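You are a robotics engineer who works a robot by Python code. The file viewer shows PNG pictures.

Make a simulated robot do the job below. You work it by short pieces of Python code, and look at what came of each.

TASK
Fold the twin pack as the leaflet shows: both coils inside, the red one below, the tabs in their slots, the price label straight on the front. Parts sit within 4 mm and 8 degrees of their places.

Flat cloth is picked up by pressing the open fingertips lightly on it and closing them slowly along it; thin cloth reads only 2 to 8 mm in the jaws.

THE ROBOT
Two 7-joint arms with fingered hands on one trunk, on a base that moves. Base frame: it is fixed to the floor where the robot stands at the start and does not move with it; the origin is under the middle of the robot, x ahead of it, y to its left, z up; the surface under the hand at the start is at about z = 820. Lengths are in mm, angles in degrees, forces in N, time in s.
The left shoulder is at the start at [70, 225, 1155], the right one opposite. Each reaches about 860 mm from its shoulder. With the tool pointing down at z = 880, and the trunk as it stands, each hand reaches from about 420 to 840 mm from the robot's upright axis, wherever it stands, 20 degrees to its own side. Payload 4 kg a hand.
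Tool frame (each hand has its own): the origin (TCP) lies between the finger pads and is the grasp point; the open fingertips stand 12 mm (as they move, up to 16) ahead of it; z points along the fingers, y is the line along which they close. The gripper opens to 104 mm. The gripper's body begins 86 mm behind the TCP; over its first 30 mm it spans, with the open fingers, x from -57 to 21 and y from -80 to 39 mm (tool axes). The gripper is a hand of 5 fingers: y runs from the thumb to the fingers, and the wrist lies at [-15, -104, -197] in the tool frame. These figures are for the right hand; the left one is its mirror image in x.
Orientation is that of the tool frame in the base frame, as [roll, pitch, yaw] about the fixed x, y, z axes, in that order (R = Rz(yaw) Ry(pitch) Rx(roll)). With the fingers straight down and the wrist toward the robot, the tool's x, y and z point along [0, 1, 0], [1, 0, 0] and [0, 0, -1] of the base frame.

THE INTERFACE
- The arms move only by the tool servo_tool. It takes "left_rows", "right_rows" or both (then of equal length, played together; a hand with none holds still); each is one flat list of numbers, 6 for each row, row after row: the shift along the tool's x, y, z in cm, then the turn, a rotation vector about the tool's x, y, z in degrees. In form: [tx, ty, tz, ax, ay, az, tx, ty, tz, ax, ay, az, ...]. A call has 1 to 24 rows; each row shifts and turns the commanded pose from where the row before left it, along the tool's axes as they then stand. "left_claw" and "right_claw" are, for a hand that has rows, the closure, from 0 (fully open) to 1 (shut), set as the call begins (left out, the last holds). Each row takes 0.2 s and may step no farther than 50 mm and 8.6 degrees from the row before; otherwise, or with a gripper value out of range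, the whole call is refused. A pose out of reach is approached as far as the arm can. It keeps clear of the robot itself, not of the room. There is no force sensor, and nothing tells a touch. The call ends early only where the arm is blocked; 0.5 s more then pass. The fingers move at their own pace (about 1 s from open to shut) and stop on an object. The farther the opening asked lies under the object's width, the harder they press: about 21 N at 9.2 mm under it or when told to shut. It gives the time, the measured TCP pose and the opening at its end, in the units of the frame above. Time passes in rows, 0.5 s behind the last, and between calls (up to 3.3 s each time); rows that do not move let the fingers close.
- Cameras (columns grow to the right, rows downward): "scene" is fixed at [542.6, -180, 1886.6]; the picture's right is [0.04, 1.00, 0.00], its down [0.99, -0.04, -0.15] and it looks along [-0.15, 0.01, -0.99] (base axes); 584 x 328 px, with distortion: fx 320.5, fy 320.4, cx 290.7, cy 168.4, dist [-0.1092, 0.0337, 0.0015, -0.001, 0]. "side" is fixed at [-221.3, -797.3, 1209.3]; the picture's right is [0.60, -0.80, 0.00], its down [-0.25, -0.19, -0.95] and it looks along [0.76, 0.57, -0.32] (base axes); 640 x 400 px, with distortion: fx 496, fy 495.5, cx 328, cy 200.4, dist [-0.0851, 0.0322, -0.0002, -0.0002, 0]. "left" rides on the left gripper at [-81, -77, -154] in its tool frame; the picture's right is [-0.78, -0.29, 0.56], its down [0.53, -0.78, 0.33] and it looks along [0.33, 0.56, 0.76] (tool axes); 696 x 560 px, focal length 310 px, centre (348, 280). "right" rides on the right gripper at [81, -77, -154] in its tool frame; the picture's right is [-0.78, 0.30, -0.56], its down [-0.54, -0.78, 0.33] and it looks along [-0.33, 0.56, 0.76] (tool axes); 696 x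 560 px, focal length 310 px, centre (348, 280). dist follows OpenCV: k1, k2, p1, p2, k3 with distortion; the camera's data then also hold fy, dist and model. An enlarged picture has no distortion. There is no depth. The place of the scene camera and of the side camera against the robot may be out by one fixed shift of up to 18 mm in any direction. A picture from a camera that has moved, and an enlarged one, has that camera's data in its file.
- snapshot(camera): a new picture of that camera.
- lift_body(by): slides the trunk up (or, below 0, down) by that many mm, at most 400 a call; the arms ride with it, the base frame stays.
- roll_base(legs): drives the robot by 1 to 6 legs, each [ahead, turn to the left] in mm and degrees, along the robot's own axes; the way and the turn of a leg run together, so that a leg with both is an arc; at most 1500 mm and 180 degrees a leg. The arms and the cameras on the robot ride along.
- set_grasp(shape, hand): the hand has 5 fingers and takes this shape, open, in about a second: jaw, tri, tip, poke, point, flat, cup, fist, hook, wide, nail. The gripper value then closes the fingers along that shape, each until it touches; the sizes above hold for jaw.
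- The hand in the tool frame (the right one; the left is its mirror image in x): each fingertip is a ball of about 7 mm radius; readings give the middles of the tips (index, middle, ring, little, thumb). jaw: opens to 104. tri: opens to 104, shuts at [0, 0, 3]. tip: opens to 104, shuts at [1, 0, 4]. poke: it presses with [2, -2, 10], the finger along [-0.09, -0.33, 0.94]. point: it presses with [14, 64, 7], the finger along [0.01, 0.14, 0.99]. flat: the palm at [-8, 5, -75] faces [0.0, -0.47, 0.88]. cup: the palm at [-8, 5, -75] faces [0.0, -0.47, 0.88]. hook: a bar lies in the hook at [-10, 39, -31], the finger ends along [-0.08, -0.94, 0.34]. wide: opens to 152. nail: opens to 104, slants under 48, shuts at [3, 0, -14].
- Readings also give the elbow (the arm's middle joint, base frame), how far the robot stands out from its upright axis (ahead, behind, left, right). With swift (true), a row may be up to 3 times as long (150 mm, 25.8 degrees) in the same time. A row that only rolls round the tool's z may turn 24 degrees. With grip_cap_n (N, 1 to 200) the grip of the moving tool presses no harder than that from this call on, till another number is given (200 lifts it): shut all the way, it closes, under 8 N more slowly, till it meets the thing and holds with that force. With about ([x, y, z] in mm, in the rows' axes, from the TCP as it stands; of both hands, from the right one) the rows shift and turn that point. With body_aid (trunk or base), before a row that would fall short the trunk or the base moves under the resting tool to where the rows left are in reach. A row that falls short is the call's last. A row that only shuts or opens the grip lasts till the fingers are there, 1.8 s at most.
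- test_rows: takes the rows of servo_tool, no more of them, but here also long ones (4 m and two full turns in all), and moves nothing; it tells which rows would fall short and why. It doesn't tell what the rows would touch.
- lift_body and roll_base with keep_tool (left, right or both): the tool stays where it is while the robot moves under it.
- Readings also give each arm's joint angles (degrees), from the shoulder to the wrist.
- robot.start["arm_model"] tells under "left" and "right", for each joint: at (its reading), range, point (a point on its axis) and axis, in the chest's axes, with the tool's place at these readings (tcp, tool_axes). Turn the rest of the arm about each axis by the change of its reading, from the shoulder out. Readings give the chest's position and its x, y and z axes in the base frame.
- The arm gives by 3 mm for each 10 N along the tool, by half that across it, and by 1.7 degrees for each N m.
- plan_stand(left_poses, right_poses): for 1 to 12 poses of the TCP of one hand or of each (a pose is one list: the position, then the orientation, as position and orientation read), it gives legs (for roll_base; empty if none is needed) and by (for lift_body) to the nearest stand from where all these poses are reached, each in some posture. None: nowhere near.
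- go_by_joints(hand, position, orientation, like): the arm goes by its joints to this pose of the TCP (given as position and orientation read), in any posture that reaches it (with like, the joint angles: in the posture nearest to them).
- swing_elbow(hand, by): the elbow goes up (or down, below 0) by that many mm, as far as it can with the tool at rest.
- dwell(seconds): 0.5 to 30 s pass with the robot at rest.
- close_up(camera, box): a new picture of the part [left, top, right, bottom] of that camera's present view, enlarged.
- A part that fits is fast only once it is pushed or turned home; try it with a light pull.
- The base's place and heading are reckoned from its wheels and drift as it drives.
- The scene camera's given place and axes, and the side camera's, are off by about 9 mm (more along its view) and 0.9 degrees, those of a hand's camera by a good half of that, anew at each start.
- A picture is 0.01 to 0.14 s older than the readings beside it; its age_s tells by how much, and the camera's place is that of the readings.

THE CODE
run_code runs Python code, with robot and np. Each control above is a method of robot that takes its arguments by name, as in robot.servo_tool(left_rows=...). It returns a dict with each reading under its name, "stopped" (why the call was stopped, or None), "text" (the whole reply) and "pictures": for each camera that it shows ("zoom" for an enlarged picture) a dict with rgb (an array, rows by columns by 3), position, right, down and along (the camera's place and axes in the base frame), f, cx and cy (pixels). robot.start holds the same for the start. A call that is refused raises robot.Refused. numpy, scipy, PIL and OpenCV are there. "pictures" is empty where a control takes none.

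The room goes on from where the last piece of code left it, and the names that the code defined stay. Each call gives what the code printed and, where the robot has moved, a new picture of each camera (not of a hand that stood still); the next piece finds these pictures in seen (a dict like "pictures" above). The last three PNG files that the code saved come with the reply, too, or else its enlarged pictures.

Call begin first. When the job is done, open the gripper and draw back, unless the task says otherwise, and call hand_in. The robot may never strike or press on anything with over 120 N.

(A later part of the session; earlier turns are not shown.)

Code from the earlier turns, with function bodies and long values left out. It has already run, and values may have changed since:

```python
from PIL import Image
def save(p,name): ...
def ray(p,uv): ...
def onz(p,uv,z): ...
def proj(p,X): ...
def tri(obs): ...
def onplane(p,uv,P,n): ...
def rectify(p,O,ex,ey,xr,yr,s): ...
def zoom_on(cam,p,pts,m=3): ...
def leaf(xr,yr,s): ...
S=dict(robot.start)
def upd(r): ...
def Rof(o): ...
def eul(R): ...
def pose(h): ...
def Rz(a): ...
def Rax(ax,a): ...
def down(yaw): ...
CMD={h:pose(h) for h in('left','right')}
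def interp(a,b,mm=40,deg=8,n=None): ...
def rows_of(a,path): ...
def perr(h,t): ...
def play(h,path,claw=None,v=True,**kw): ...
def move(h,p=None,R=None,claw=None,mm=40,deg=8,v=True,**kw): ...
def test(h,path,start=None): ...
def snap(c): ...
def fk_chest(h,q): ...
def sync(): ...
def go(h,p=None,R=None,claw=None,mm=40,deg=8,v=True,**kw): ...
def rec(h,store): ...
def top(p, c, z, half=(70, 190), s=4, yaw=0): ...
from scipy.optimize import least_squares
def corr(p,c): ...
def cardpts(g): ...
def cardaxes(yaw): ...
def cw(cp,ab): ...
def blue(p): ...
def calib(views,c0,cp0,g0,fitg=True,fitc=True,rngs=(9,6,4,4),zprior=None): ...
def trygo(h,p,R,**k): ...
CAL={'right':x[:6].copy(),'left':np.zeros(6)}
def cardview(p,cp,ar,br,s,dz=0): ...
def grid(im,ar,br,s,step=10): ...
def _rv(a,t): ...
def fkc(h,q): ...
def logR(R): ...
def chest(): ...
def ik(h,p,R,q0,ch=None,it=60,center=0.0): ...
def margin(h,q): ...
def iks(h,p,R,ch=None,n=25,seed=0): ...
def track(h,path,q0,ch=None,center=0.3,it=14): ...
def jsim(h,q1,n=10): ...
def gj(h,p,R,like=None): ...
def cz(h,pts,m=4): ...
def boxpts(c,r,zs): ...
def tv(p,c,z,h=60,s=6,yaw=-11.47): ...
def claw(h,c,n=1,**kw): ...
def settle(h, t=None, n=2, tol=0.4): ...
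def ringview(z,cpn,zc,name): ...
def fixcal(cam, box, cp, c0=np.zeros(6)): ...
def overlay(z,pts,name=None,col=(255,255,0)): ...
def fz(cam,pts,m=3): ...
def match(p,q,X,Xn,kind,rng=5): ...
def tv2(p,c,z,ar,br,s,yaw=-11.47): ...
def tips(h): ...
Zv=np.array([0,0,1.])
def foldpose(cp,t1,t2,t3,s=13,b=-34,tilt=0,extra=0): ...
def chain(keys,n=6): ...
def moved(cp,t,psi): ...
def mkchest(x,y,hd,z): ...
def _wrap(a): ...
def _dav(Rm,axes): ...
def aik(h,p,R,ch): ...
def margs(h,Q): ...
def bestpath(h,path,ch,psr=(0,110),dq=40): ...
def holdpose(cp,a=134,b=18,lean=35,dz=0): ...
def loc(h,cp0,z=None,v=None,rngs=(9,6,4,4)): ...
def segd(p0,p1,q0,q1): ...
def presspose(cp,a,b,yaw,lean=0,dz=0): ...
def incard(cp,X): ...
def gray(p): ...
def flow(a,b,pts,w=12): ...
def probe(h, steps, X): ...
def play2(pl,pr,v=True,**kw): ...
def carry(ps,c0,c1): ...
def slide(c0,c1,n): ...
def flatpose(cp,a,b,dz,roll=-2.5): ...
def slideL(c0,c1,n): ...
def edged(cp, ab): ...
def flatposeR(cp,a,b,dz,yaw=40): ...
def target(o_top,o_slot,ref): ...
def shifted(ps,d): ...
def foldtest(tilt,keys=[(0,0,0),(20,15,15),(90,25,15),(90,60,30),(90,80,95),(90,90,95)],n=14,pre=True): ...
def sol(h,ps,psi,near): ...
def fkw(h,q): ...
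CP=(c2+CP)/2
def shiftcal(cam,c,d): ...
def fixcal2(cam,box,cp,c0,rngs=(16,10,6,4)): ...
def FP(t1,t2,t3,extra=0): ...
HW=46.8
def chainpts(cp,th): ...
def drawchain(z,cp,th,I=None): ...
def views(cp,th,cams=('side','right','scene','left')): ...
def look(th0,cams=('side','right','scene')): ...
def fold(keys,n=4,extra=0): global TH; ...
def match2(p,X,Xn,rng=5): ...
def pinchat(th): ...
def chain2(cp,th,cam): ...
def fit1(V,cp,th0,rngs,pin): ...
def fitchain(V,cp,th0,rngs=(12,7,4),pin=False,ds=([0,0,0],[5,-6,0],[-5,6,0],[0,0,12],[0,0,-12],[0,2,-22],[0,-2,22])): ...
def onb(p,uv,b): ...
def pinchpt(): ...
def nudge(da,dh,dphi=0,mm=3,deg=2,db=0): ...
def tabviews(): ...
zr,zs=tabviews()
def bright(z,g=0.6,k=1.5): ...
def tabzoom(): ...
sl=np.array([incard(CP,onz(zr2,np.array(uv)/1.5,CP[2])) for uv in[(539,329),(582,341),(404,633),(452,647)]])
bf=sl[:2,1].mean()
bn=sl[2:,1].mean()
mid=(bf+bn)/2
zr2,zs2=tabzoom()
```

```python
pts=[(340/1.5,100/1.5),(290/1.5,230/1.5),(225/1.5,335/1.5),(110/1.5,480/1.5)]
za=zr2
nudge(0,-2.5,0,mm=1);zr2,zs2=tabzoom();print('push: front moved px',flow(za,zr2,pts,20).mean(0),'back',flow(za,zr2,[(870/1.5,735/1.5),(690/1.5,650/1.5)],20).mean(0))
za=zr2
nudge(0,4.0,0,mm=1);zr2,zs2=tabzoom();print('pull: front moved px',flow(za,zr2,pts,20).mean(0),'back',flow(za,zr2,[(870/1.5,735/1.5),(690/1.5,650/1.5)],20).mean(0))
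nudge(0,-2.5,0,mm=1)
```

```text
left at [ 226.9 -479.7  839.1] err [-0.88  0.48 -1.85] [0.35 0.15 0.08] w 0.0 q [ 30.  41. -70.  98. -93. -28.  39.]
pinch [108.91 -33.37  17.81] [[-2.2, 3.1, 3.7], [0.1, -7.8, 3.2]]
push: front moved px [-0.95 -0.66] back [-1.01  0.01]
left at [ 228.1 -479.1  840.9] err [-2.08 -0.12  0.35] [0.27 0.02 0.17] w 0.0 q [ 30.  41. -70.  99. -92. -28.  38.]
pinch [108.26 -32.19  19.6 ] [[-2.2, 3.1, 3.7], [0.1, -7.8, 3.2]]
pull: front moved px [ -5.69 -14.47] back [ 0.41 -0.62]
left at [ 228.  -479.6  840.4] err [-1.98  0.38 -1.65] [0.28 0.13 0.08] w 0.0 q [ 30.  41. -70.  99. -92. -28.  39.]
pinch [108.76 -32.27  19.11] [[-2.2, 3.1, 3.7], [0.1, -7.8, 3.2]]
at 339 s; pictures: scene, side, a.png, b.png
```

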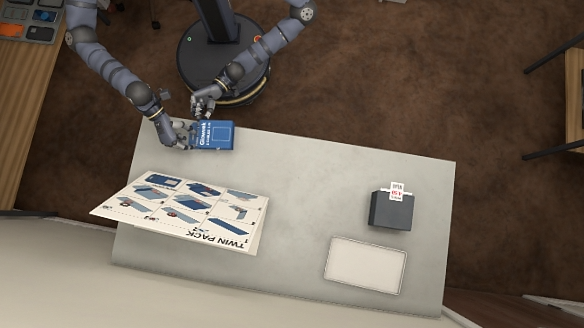

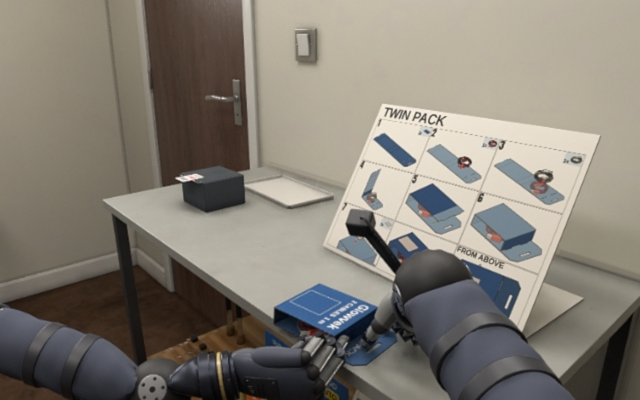

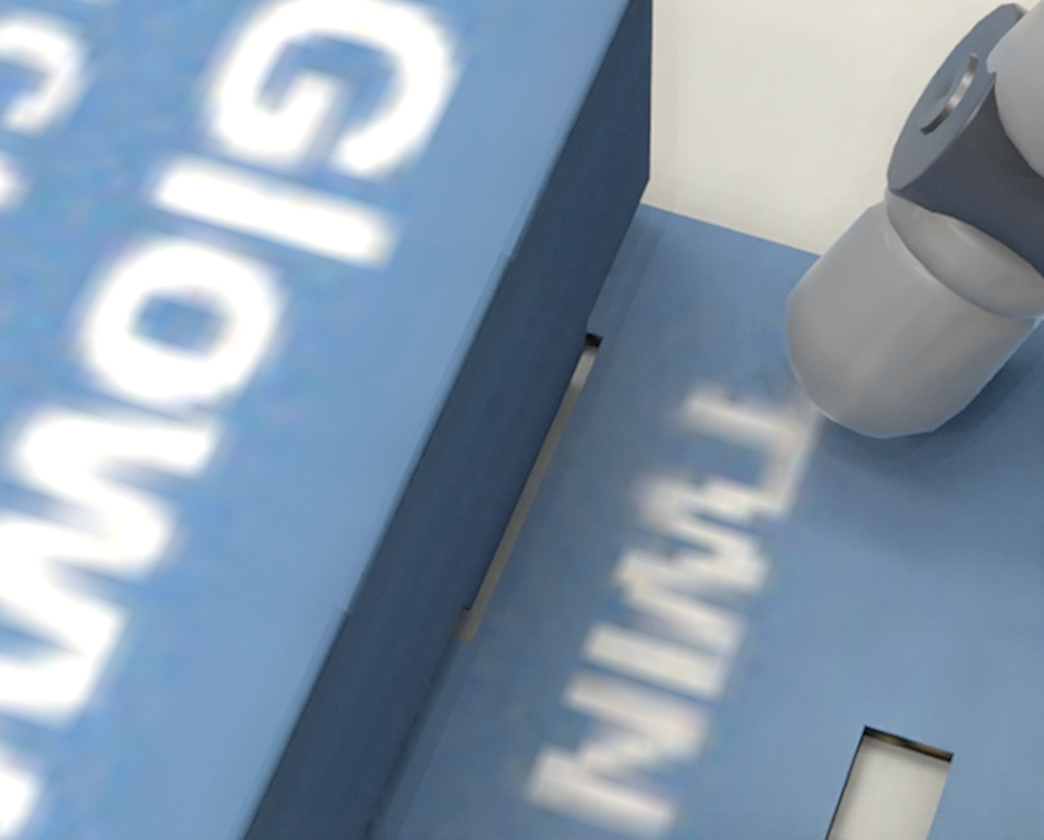

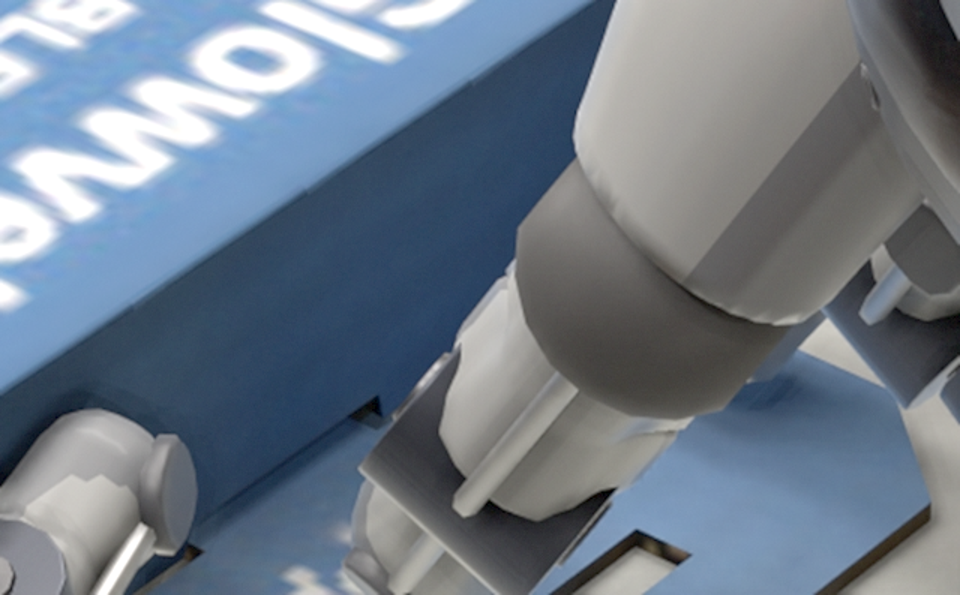

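```python
zr3,zs3=tabzoom();print('vs pushed: front',flow(za,zr3,pts,20).mean(0),'back',flow(za,zr3,[(870/1.5,735/1.5),(690/1.5,650/1.5)],20).mean(0))
print(S['left_fingertips'])
```

```text
vs pushed: front [-0.68 -5.36] back [ 0.41 -0.52]
[[-2.2, 3.1, 3.7], [9.4, -1.4, -58.5], [25.0, -4.5, -65.9], [37.7, -5.8, -71.2], [0.1, -7.8, 3.2]]
at 339 s; pictures: a.png, b.png
```

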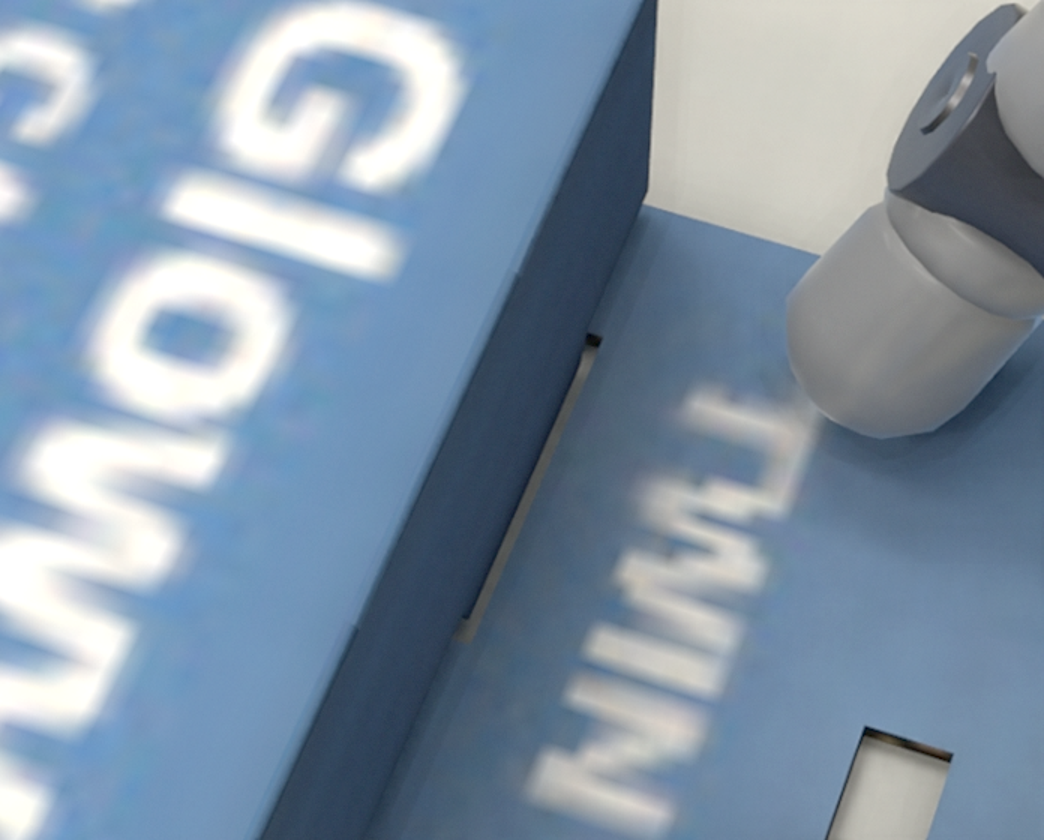

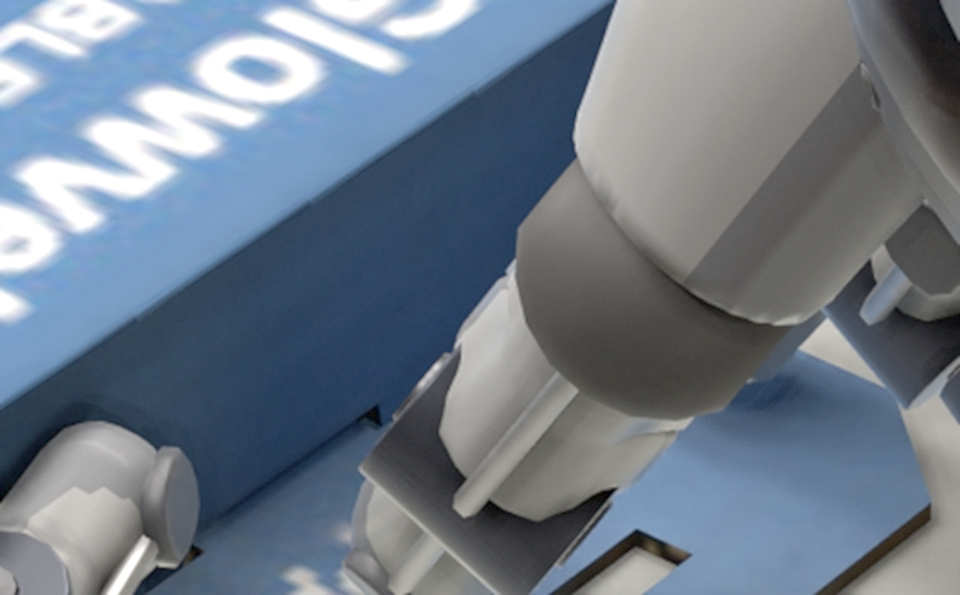

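```python
bk=[(870/1.5,735/1.5),(690/1.5,650/1.5)]
for dz in(-1.5,-1.5,-1.5):
    nudge(0,dz,0,mm=1);zr3,zs3=tabzoom();print('vs pushed: front',flow(za,zr3,pts,20).mean(0),'back',flow(za,zr3,bk,20).mean(0))
```

```text
left at [ 228.2 -479.   839.7] err [-2.18 -0.22 -2.45] [0.28 0.13 0.08] w 0.0 q [ 30.  41. -70.  98. -93. -28.  39.]
pinch [108.15 -32.1   18.41] [[-2.2, 3.1, 3.7], [0.1, -7.8, 3.2]]
vs pushed: front [3.92 0.15] back [ 0.46 -0.87]
left at [ 228.3 -479.   839.3] err [-2.28 -0.22 -3.55] [0.31 0.14 0.18] w 0.0 q [ 30.  41. -70.  98. -93. -28.  40.]
pinch [108.15 -32.    18.01] [[-2.2, 3.1, 3.7], [0.1, -7.8, 3.2]]
vs pushed: front [ 4.06 -0.4 ] back [ 0.78 -1.47]
left at [ 228.3 -480.   837.3] err [-2.28  0.78 -3.05] [ 0.41  0.28 -0.01] w 0.0 q [ 30.  41. -70.  98. -94. -28.  40.]
pinch [109.25 -32.3   16.2 ] [[-2.2, 3.1, 3.7], [0.6, -7.6, 2.6]]
vs pushed: front [3.79 0.01] back [3.16 2.12]
at 341 s; pictures: scene, side, a.png, b.png
```

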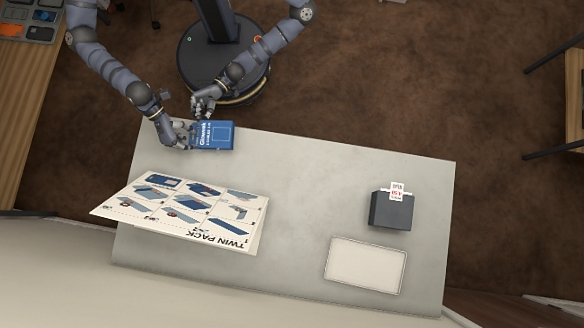

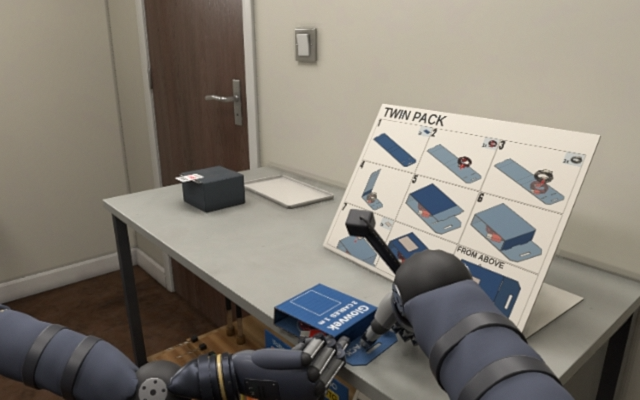

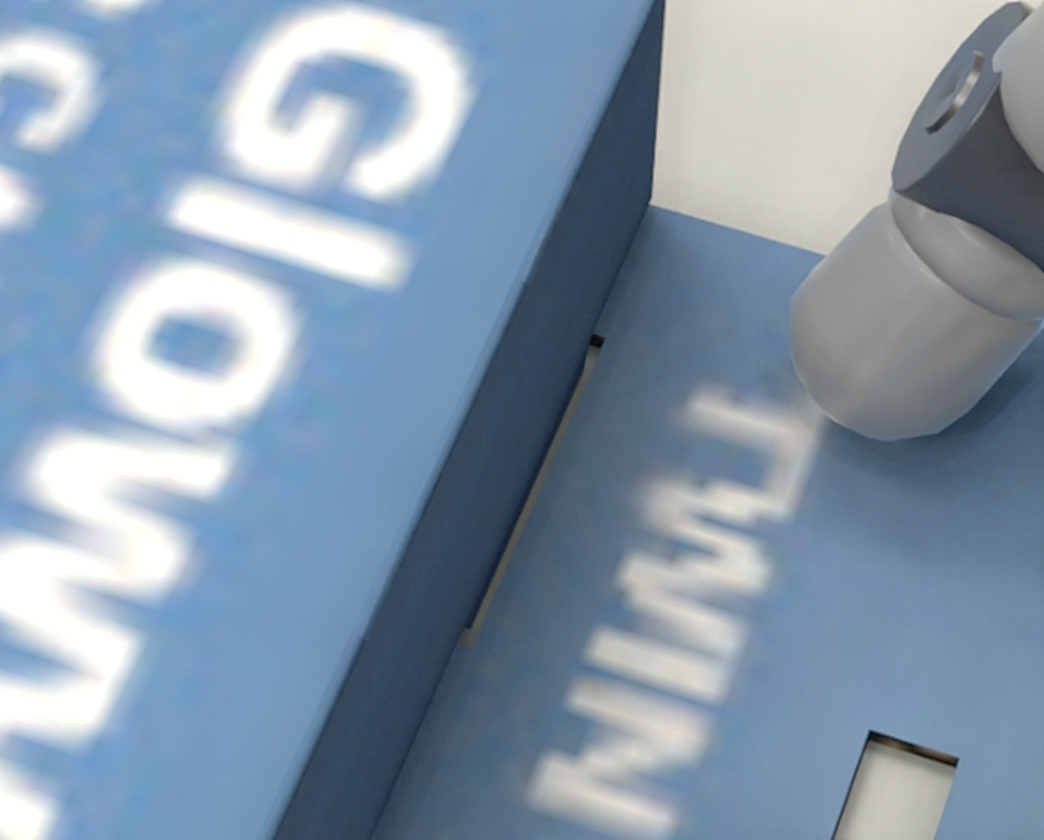

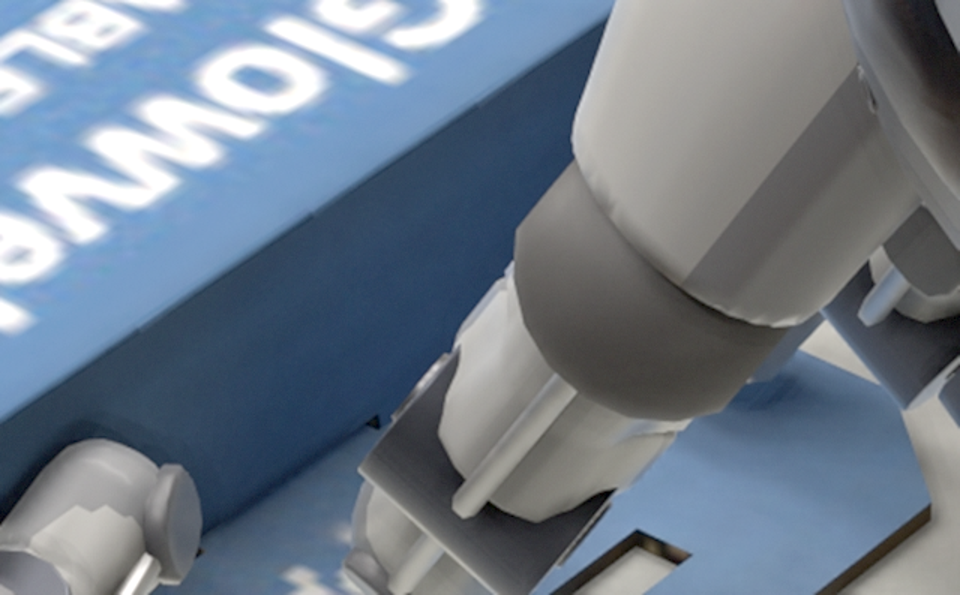

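```python
nudge(0,2.0,0,mm=1)
zb,_=tabzoom()
claw('left',1.0,n=3,grip_cap_n=3);zr3,zs3=tabzoom();print(S['left_fingertips'][0],S['left_fingertips'][4],'front',flow(zb,zr3,pts,20).mean(0),'back',flow(zb,zr3,bk,20).mean(0))
claw('left',0.93,n=4);zr3,zs3=tabzoom();print(S['left_gripper_width'],S['left_fingertips'][0],S['left_fingertips'][4],'front',flow(zb,zr3,pts,20).mean(0),'back',flow(zb,zr3,bk,20).mean(0))
```

```text
left at [ 228.2 -480.   837.5] err [-2.18  0.78 -1.25] [0.32 0.25 0.18] w 0.0 q [ 30.  41. -70.  98. -93. -28.  40.]
pinch [108.94 -32.15  15.96] [[-2.2, 3.1, 3.7], [-0.4, -8.2, 2.9]]
[-2.0, 4.9, 4.5] [-0.4, -8.2, 2.9] front [0.89 0.23] back [0.27 0.1 ]
6.5 [-0.4, 10.7, 3.9] [0.1, -12.4, 2.9] front [-4.35  1.19] back [-0.77  2.37]
at 346 s; pictures: scene, left, side, a.png, b.png
```

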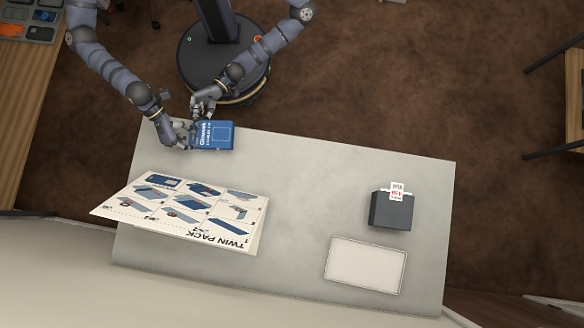

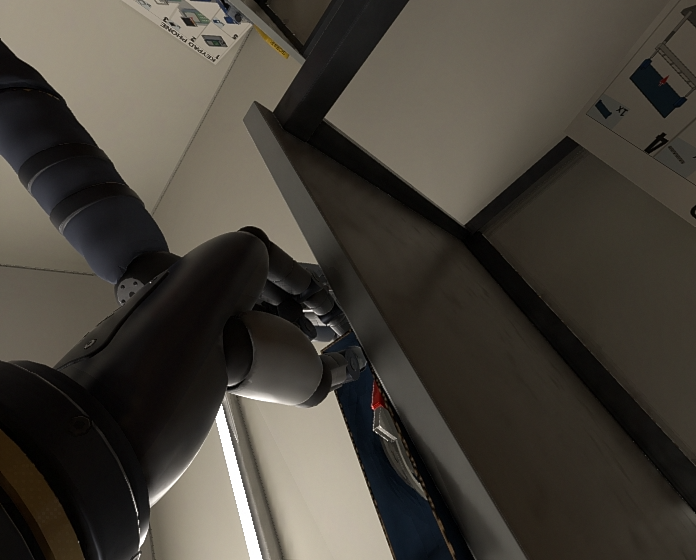

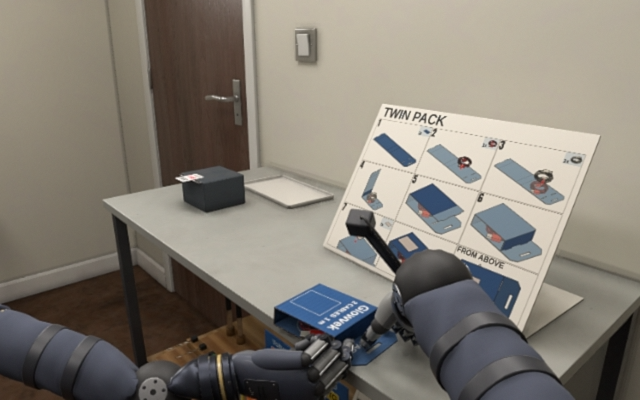

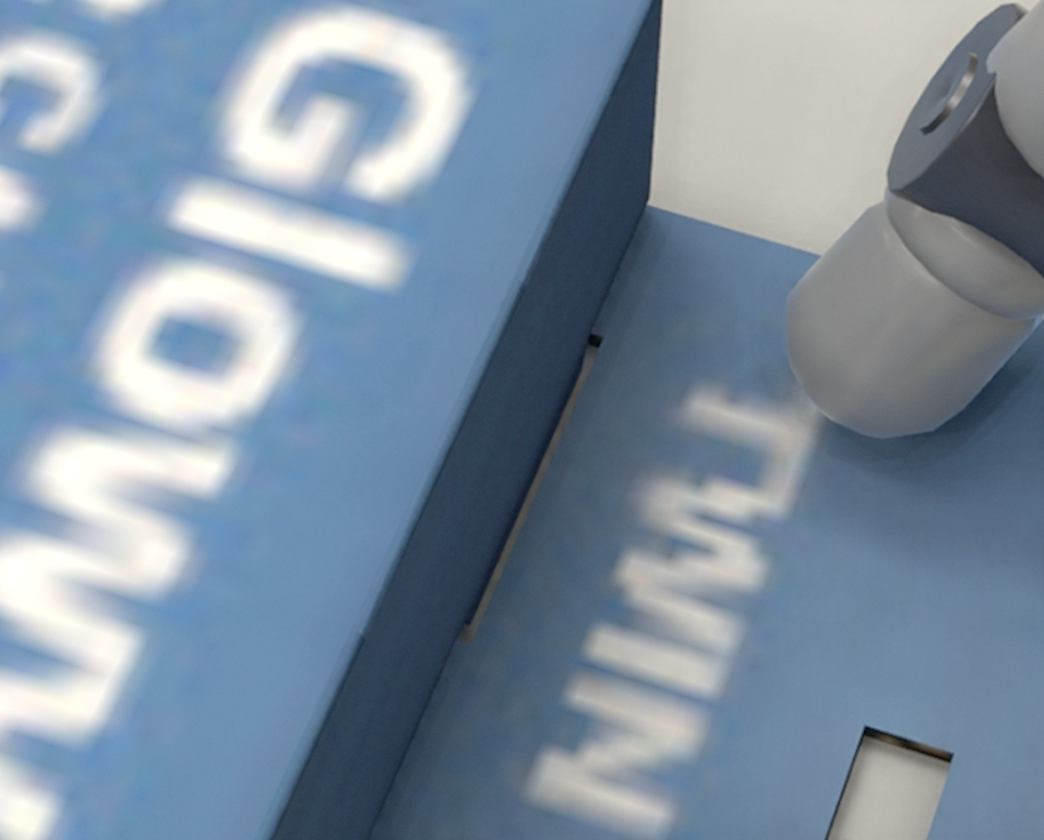

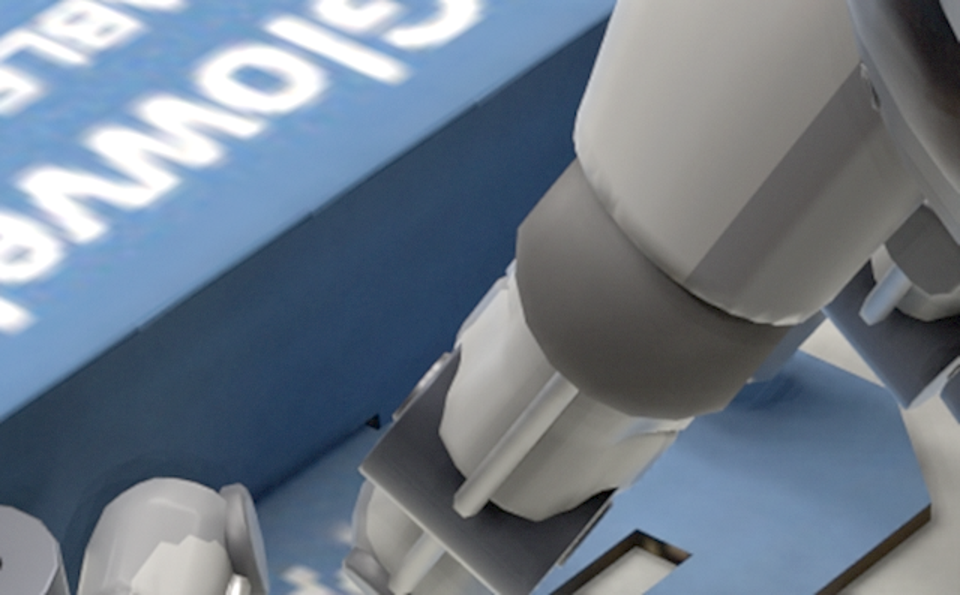

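```python
print(incard(CP,tips('left'))[[0,4]])
nudge(0.8,2.5,0,mm=1.5)
nudge(1.0,0,0,mm=3,db=-12)
nudge(0,0,0,mm=6,db=-25)
nudge(-10,0,0,mm=15,db=-50)
zr3,zs3=tabzoom();print('front',flow(zb,zr3,pts,20).mean(0),'back',flow(zb,zr3,bk,20).mean(0))
z=fz('side',np.vstack([cw(CP,[[0,-50],[0,50],[155,-50],[155,50]]),cw(CP,[[0,50],[110,50]])+[0,0,32]]),4);bright(z,0.7).save('b.png')
z=fz('scene',np.vstack([cw(CP,[[-5,-58],[-5,58],[158,-58],[158,58]])]),4);bright(z,0.8).save('c.png')
```

```text
[[122.45 -32.45  14.56]
 [ 99.42 -33.46  16.42]]
left at [ 227.4 -480.7  839.1] err [-1.41  0.68 -0.35] [ 0.18 -0.    0.06] w 6.5 q [ 30.  41. -70.  98. -92. -28.  39.]
pinch [111.44 -33.03  18.58] [[-0.4, 10.7, 3.9], [0.1, -12.4, 2.9]]
left at [ 215.3 -480.9  840.1] err [-1.35  0.43 -1.35] [ 0.3  -0.07  0.07] w 6.5 q [ 29.  42. -70. 100. -92. -29.  37.]
pinch [112.19 -45.11  19.57] [[-0.4, 10.7, 3.9], [0.1, -12.4, 2.9]]
left at [ 190.3 -478.6  839.9] err [-1.32 -0.74 -1.15] [ 0.31  0.04 -0.02] w 6.7 q [ 27.  44. -70. 105. -90. -31.  33.]
pinch [111.02 -70.19  19.38] [[-0.4, 10.7, 3.9], [0.1, -12.4, 2.9]]
left at [ 140.3 -467.5  840.2] err [-0.81  0.43 -1.45] [ 0.13 -0.02  0.06] w 6.7 q [ 21.  48. -71. 112. -90. -35.  29.]
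pinch [ 102.21 -120.64   19.68] [[-0.4, 10.7, 3.9], [0.1, -12.4, 2.9]]
front [-6.73 -0.75] back [-1.09  2.58]
at 350 s; pictures: scene, left, side, a.png, b.png, c.png
```

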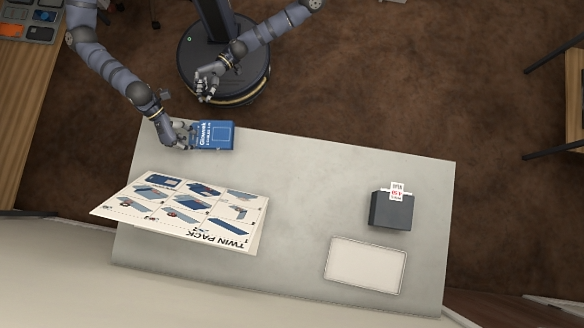

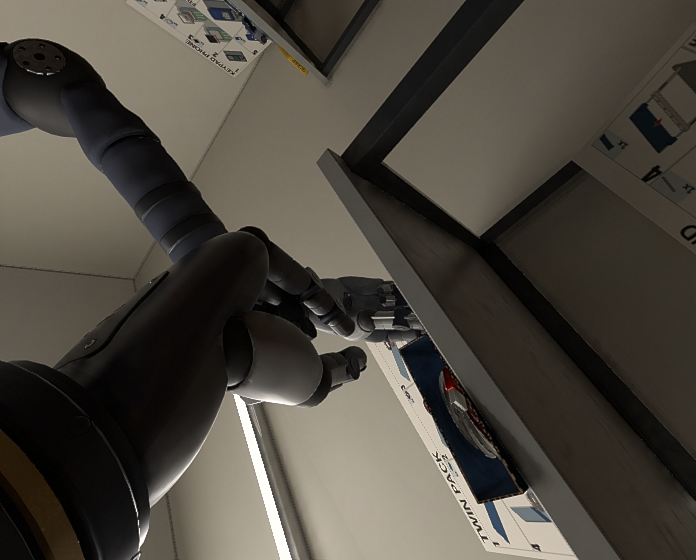

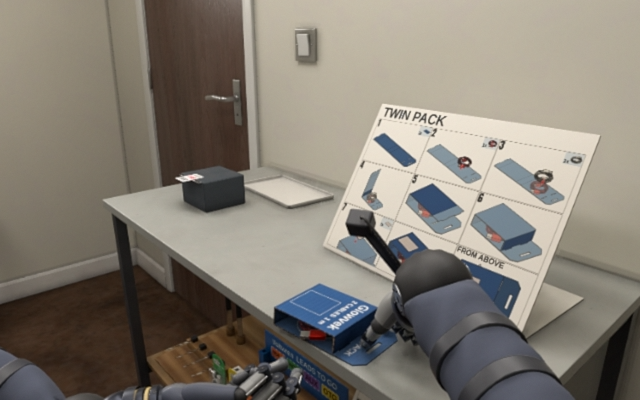

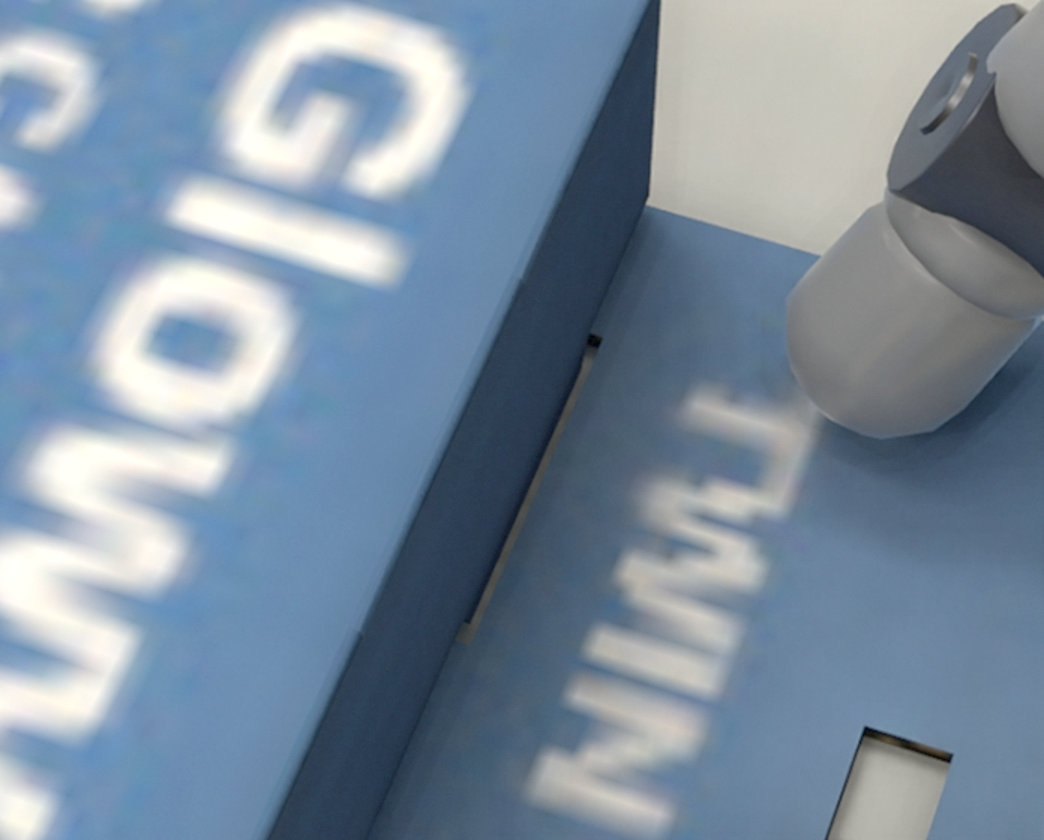

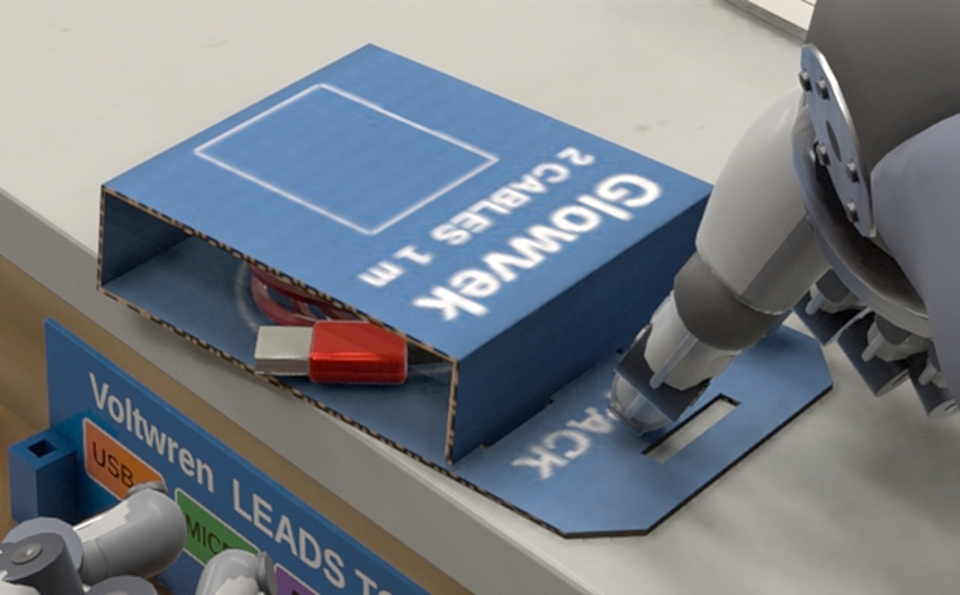

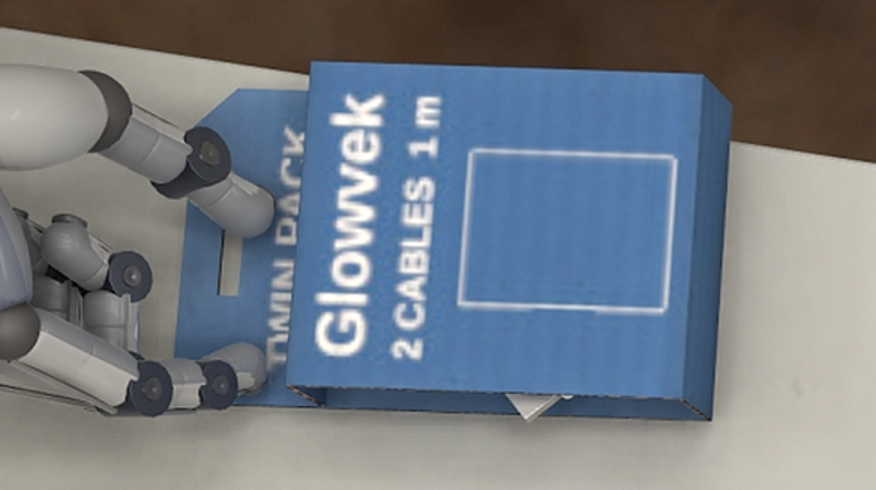

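```python
move('right',CMD['right'][0]+[0,0,4],mm=2,v=False);move('right',CMD['right'][0]+[0,0,12],mm=6)
def sideview():return fz('side',np.vstack([cw(CP,[[60,-52],[155,-52],[155,0]]),cw(CP,[[60,-47],[110,0]])+[0,0,36]]),3)
nudge(9,0,0,mm=15,db=50);nudge(0,0,0,mm=6,db=33)
s0=sideview();r0,_=tabzoom()
nudge(0,3,0,mm=1);s1=sideview();r1,_=tabzoom()
nudge(0,3,0,mm=1);s2=sideview();r2,_=tabzoom()
Image.fromarray(np.vstack([np.asarray(bright(s,0.7,1.2)) for s in(s0,s1,s2)])).save('b.png')
```

```text
right at [ 278.1 -506.5  846.7] err [0.8  1.56 0.67] [-0.02 -0.41 -0.1 ] w 30.4 q [ 55.  16. -62.  80.  40. -51.  68.]
left at [ 191.3 -479.1  840.6] err [-2.27  0.76 -1.85] [ 0.13 -0.02  0.06] w 6.7 q [ 26.  44. -70. 105. -90. -30.  33.]
pinch [111.48 -69.17  20.08] [[-0.4, 10.7, 3.9], [0.1, -12.4, 2.9]]
left at [ 222.9 -479.5  838.5] err [-0.91 -0.33  0.25] [ 0.13 -0.02  0.06] w 6.7 q [ 29.  41. -70.  99. -93. -28.  38.]
pinch [110.44 -37.58  17.98] [[-0.4, 10.7, 3.9], [0.1, -12.4, 2.9]]
left at [ 224.1 -479.7  843.7] err [-2.11 -0.13 -1.95] [ 0.13 -0.02  0.06] w 6.7 q [ 29.  42. -69. 100. -92. -28.  37.]
pinch [110.59 -36.37  23.18] [[-0.4, 10.7, 3.9], [0.1, -12.4, 2.9]]
left at [ 224.1 -479.9  845.1] err [-2.11  0.07 -0.35] [ 0.25 -0.09  0.07] w 7.6 q [ 30.  42. -70. 100. -90. -28.  37.]
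pinch [111.27 -36.16  24.27] [[-0.4, 10.7, 3.9], [-0.5, -11.4, 3.2]]
at 357 s; pictures: scene, right, left, side, a.png, b.png
```

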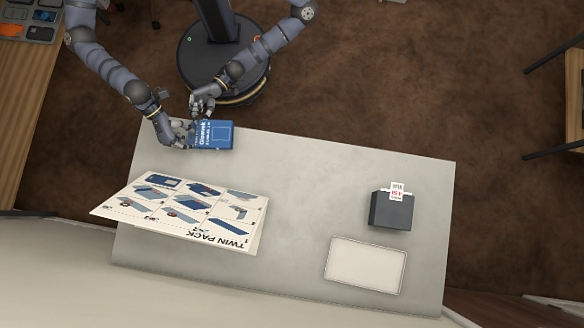

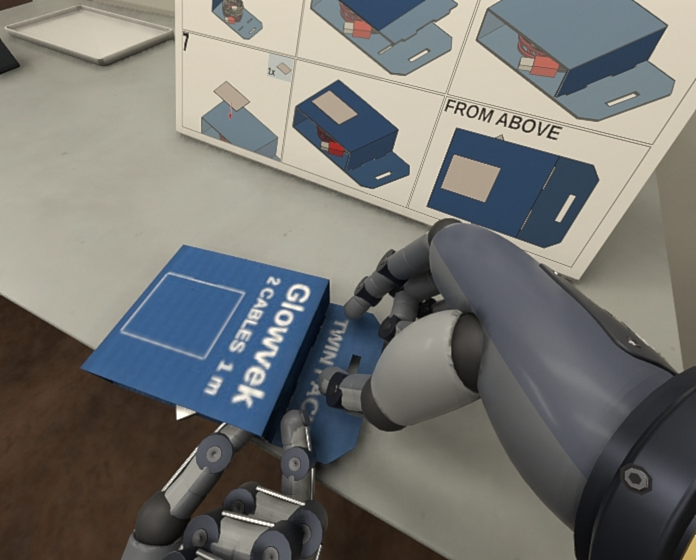

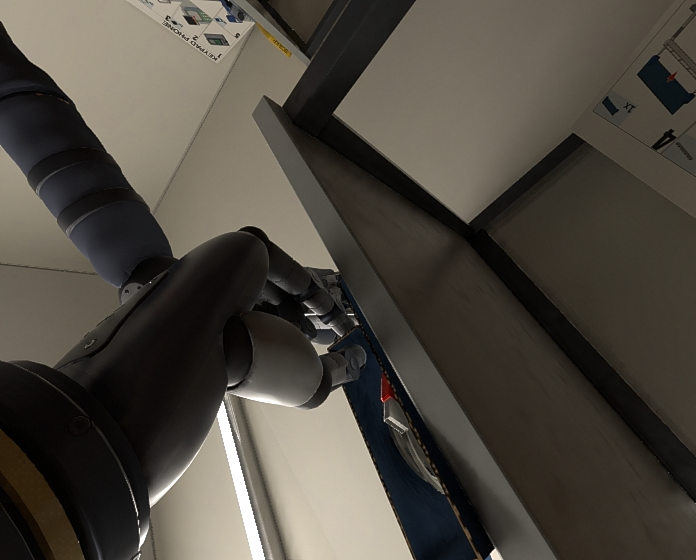

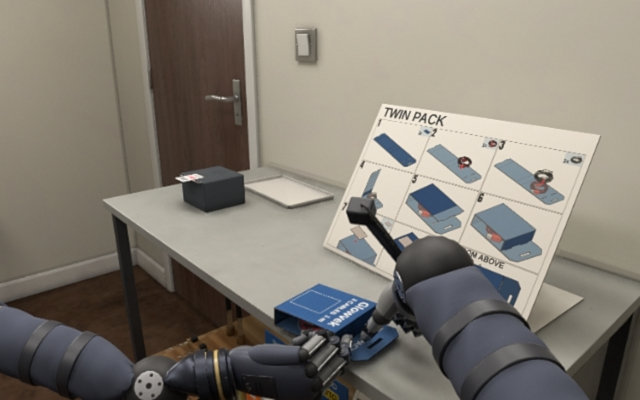

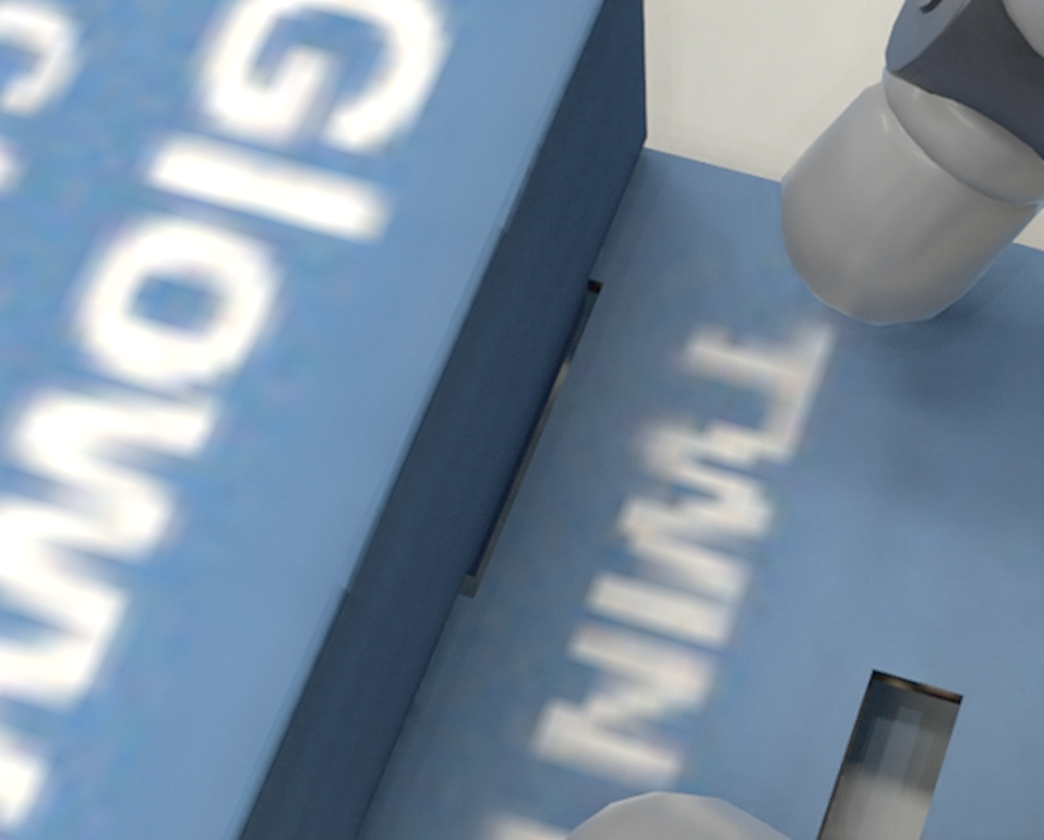

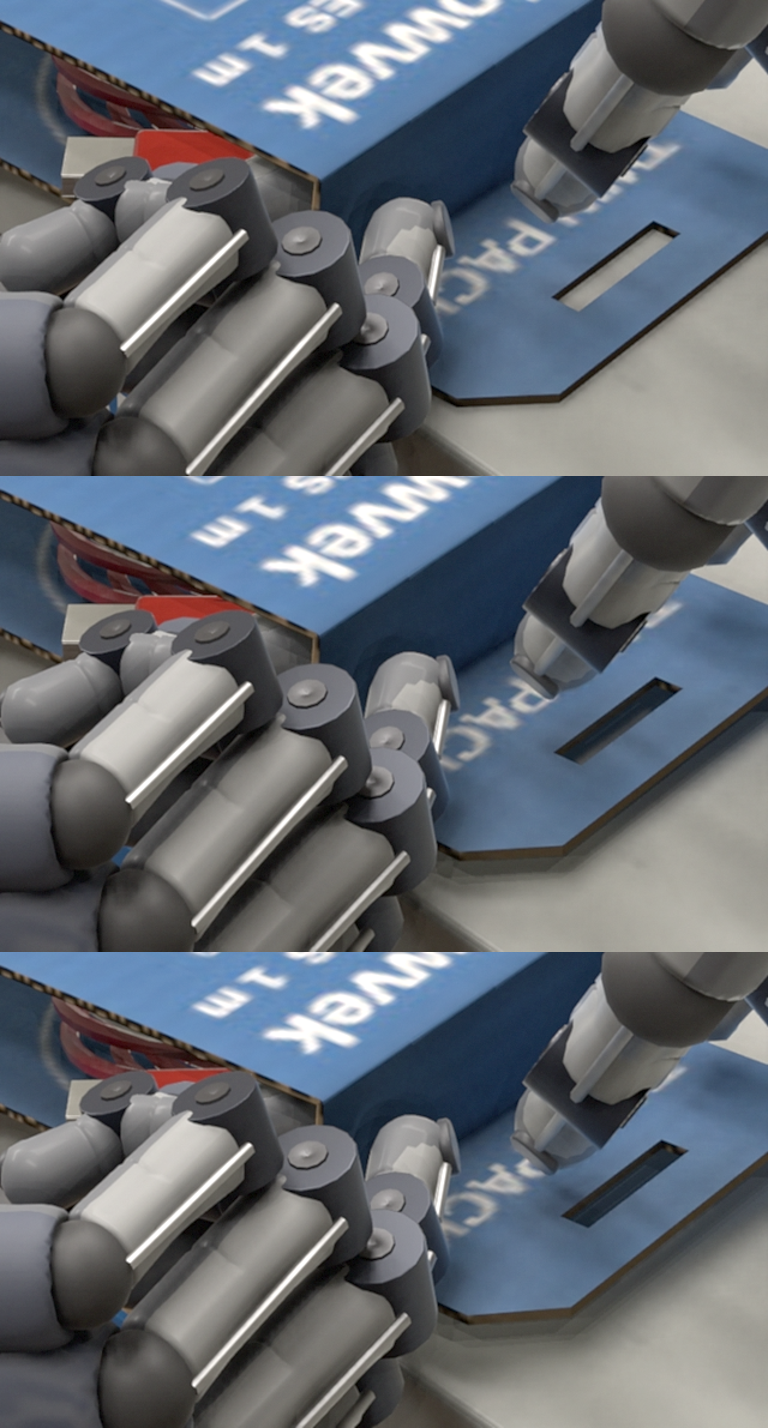

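```python
nudge(0,-7.5,0,mm=1)
nudge(0,0,0,mm=4,db=-15);nudge(0,0,0,mm=8,db=-25);nudge(-10,0,0,mm=15,db=-45)
go('right',*presspose(CP,125,10,0,35,85),mm=15)
# model of the closed pack: header outline, outer face of the front
def packpts(cp):
    pts=[];h=HW
    def seg(p,q,n,z):
        p=np.array(p,float);q=np.array(q,float);d=(q-p)/np.linalg.norm(q-p)
        for t in np.linspace(0.12,0.88,n):pts.append((*(p+(q-p)*t),z,d[1],-d[0]))
    seg((112,-h),(142.5,-h),5,0);seg((142.5,-h),(154.5,-h+12),3,0);seg((154.5,-h+12),(154.5,h-12),8,0);seg((154.5,h-12),(142.5,h),3,0);seg((142.5,h),(112,h),5,0)
    seg((-.75,-h),(110.75,-h),12,HF);seg((110.75,h),(-.75,h),12,HF);seg((-.75,h),(-.75,-h),10,HF)
    P=np.array(pts);X=cw(cp,P[:,:2])+P[:,2:3]*Zv;return X,cw(cp,P[:,:2]+P[:,3:5])+P[:,2:3]*Zv
HF=29.0
def locpack(Vs,cp0,rngs=(14,9,6,4)):
    cp=np.array(cp0,float)
    for rng in rngs:
        X,Xn=packpts(cp);M=[match2(v,X,Xn,rng) for v in Vs]
        def f(x):
            X=packpts(np.r_[x[:2],cp[2],x[2]])[0]
            return np.concatenate([((proj(v,X[m[:,0].astype(int)])-m[:,1:3])*m[:,3:5]).sum(1) for v,m in zip(Vs,M) if len(m)])
        s=least_squares(f,cp[[0,1,3]],loss='cauchy');cp[[0,1,3]]=s.x
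    print('pack',cp,[len(m) for m in M],'med',round(float(np.median(np.abs(s.fun))),2));return cp
v=corr(snap('right'),CAL['right']);CP=locpack([v],CP);A,B=cardaxes(CP[3])
z=cz('right',np.vstack([packpts(CP)[0],cw(CP,[[53,-60],[53,60]])]),6)
im=cardview(z,CP,(-10,165),(-60,60),6,dz=HF);grid(im,(-10,165),(-60,60),6).save('a.png')
overlay(z,packpts(CP)[0],'b.png')
```

```text
left at [ 222.3 -480.2  839.6] err [-0.31  0.37 -2.35] [ 0.25 -0.09  0.07] w 6.3 q [ 30.  42. -70.  99. -92. -29.  38.]
pinch [111.28 -37.98  19.25] [[-0.4, 10.7, 3.9], [0.4, -12.2, 3.3]]
left at [ 208.7 -478.2  838.7] err [-1.69 -0.95 -1.45] [ 0.13 -0.02  0.06] w 6.3 q [ 28.  42. -70. 102. -91. -29.  36.]
pinch [109.9  -51.65  18.35] [[-0.4, 10.7, 3.9], [0.4, -12.2, 3.3]]
left at [ 182.1 -478.1  838. ] err [-0.07  0.08 -0.75] [ 0.13 -0.02  0.06] w 6.3 q [ 25.  44. -70. 106. -90. -31.  32.]
pinch [111.01 -78.23  17.65] [[-0.4, 10.7, 3.9], [0.4, -12.2, 3.3]]
left at [ 138.1 -465.9  838.1] err [-0.57 -0.08 -0.85] [ 0.13 -0.02  0.06] w 6.3 q [ 20.  48. -71. 112. -91. -34.  30.]
pinch [ 100.82 -122.74   17.75] [[-0.4, 10.7, 3.9], [0.4, -12.2, 3.3]]
right at [ 273.  -499.6  916.3] err [ 0.09  2.05 -0.41] [-0.02 -0.41  0.01] w 30.4 q [ 60.  16. -59.  86.  42. -60.  70.]
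pack [ 272.48 -372.51  821.02   -4.04] [45] med 0.23
at 364 s; pictures: scene, right, left, side, a.png, b.png
```

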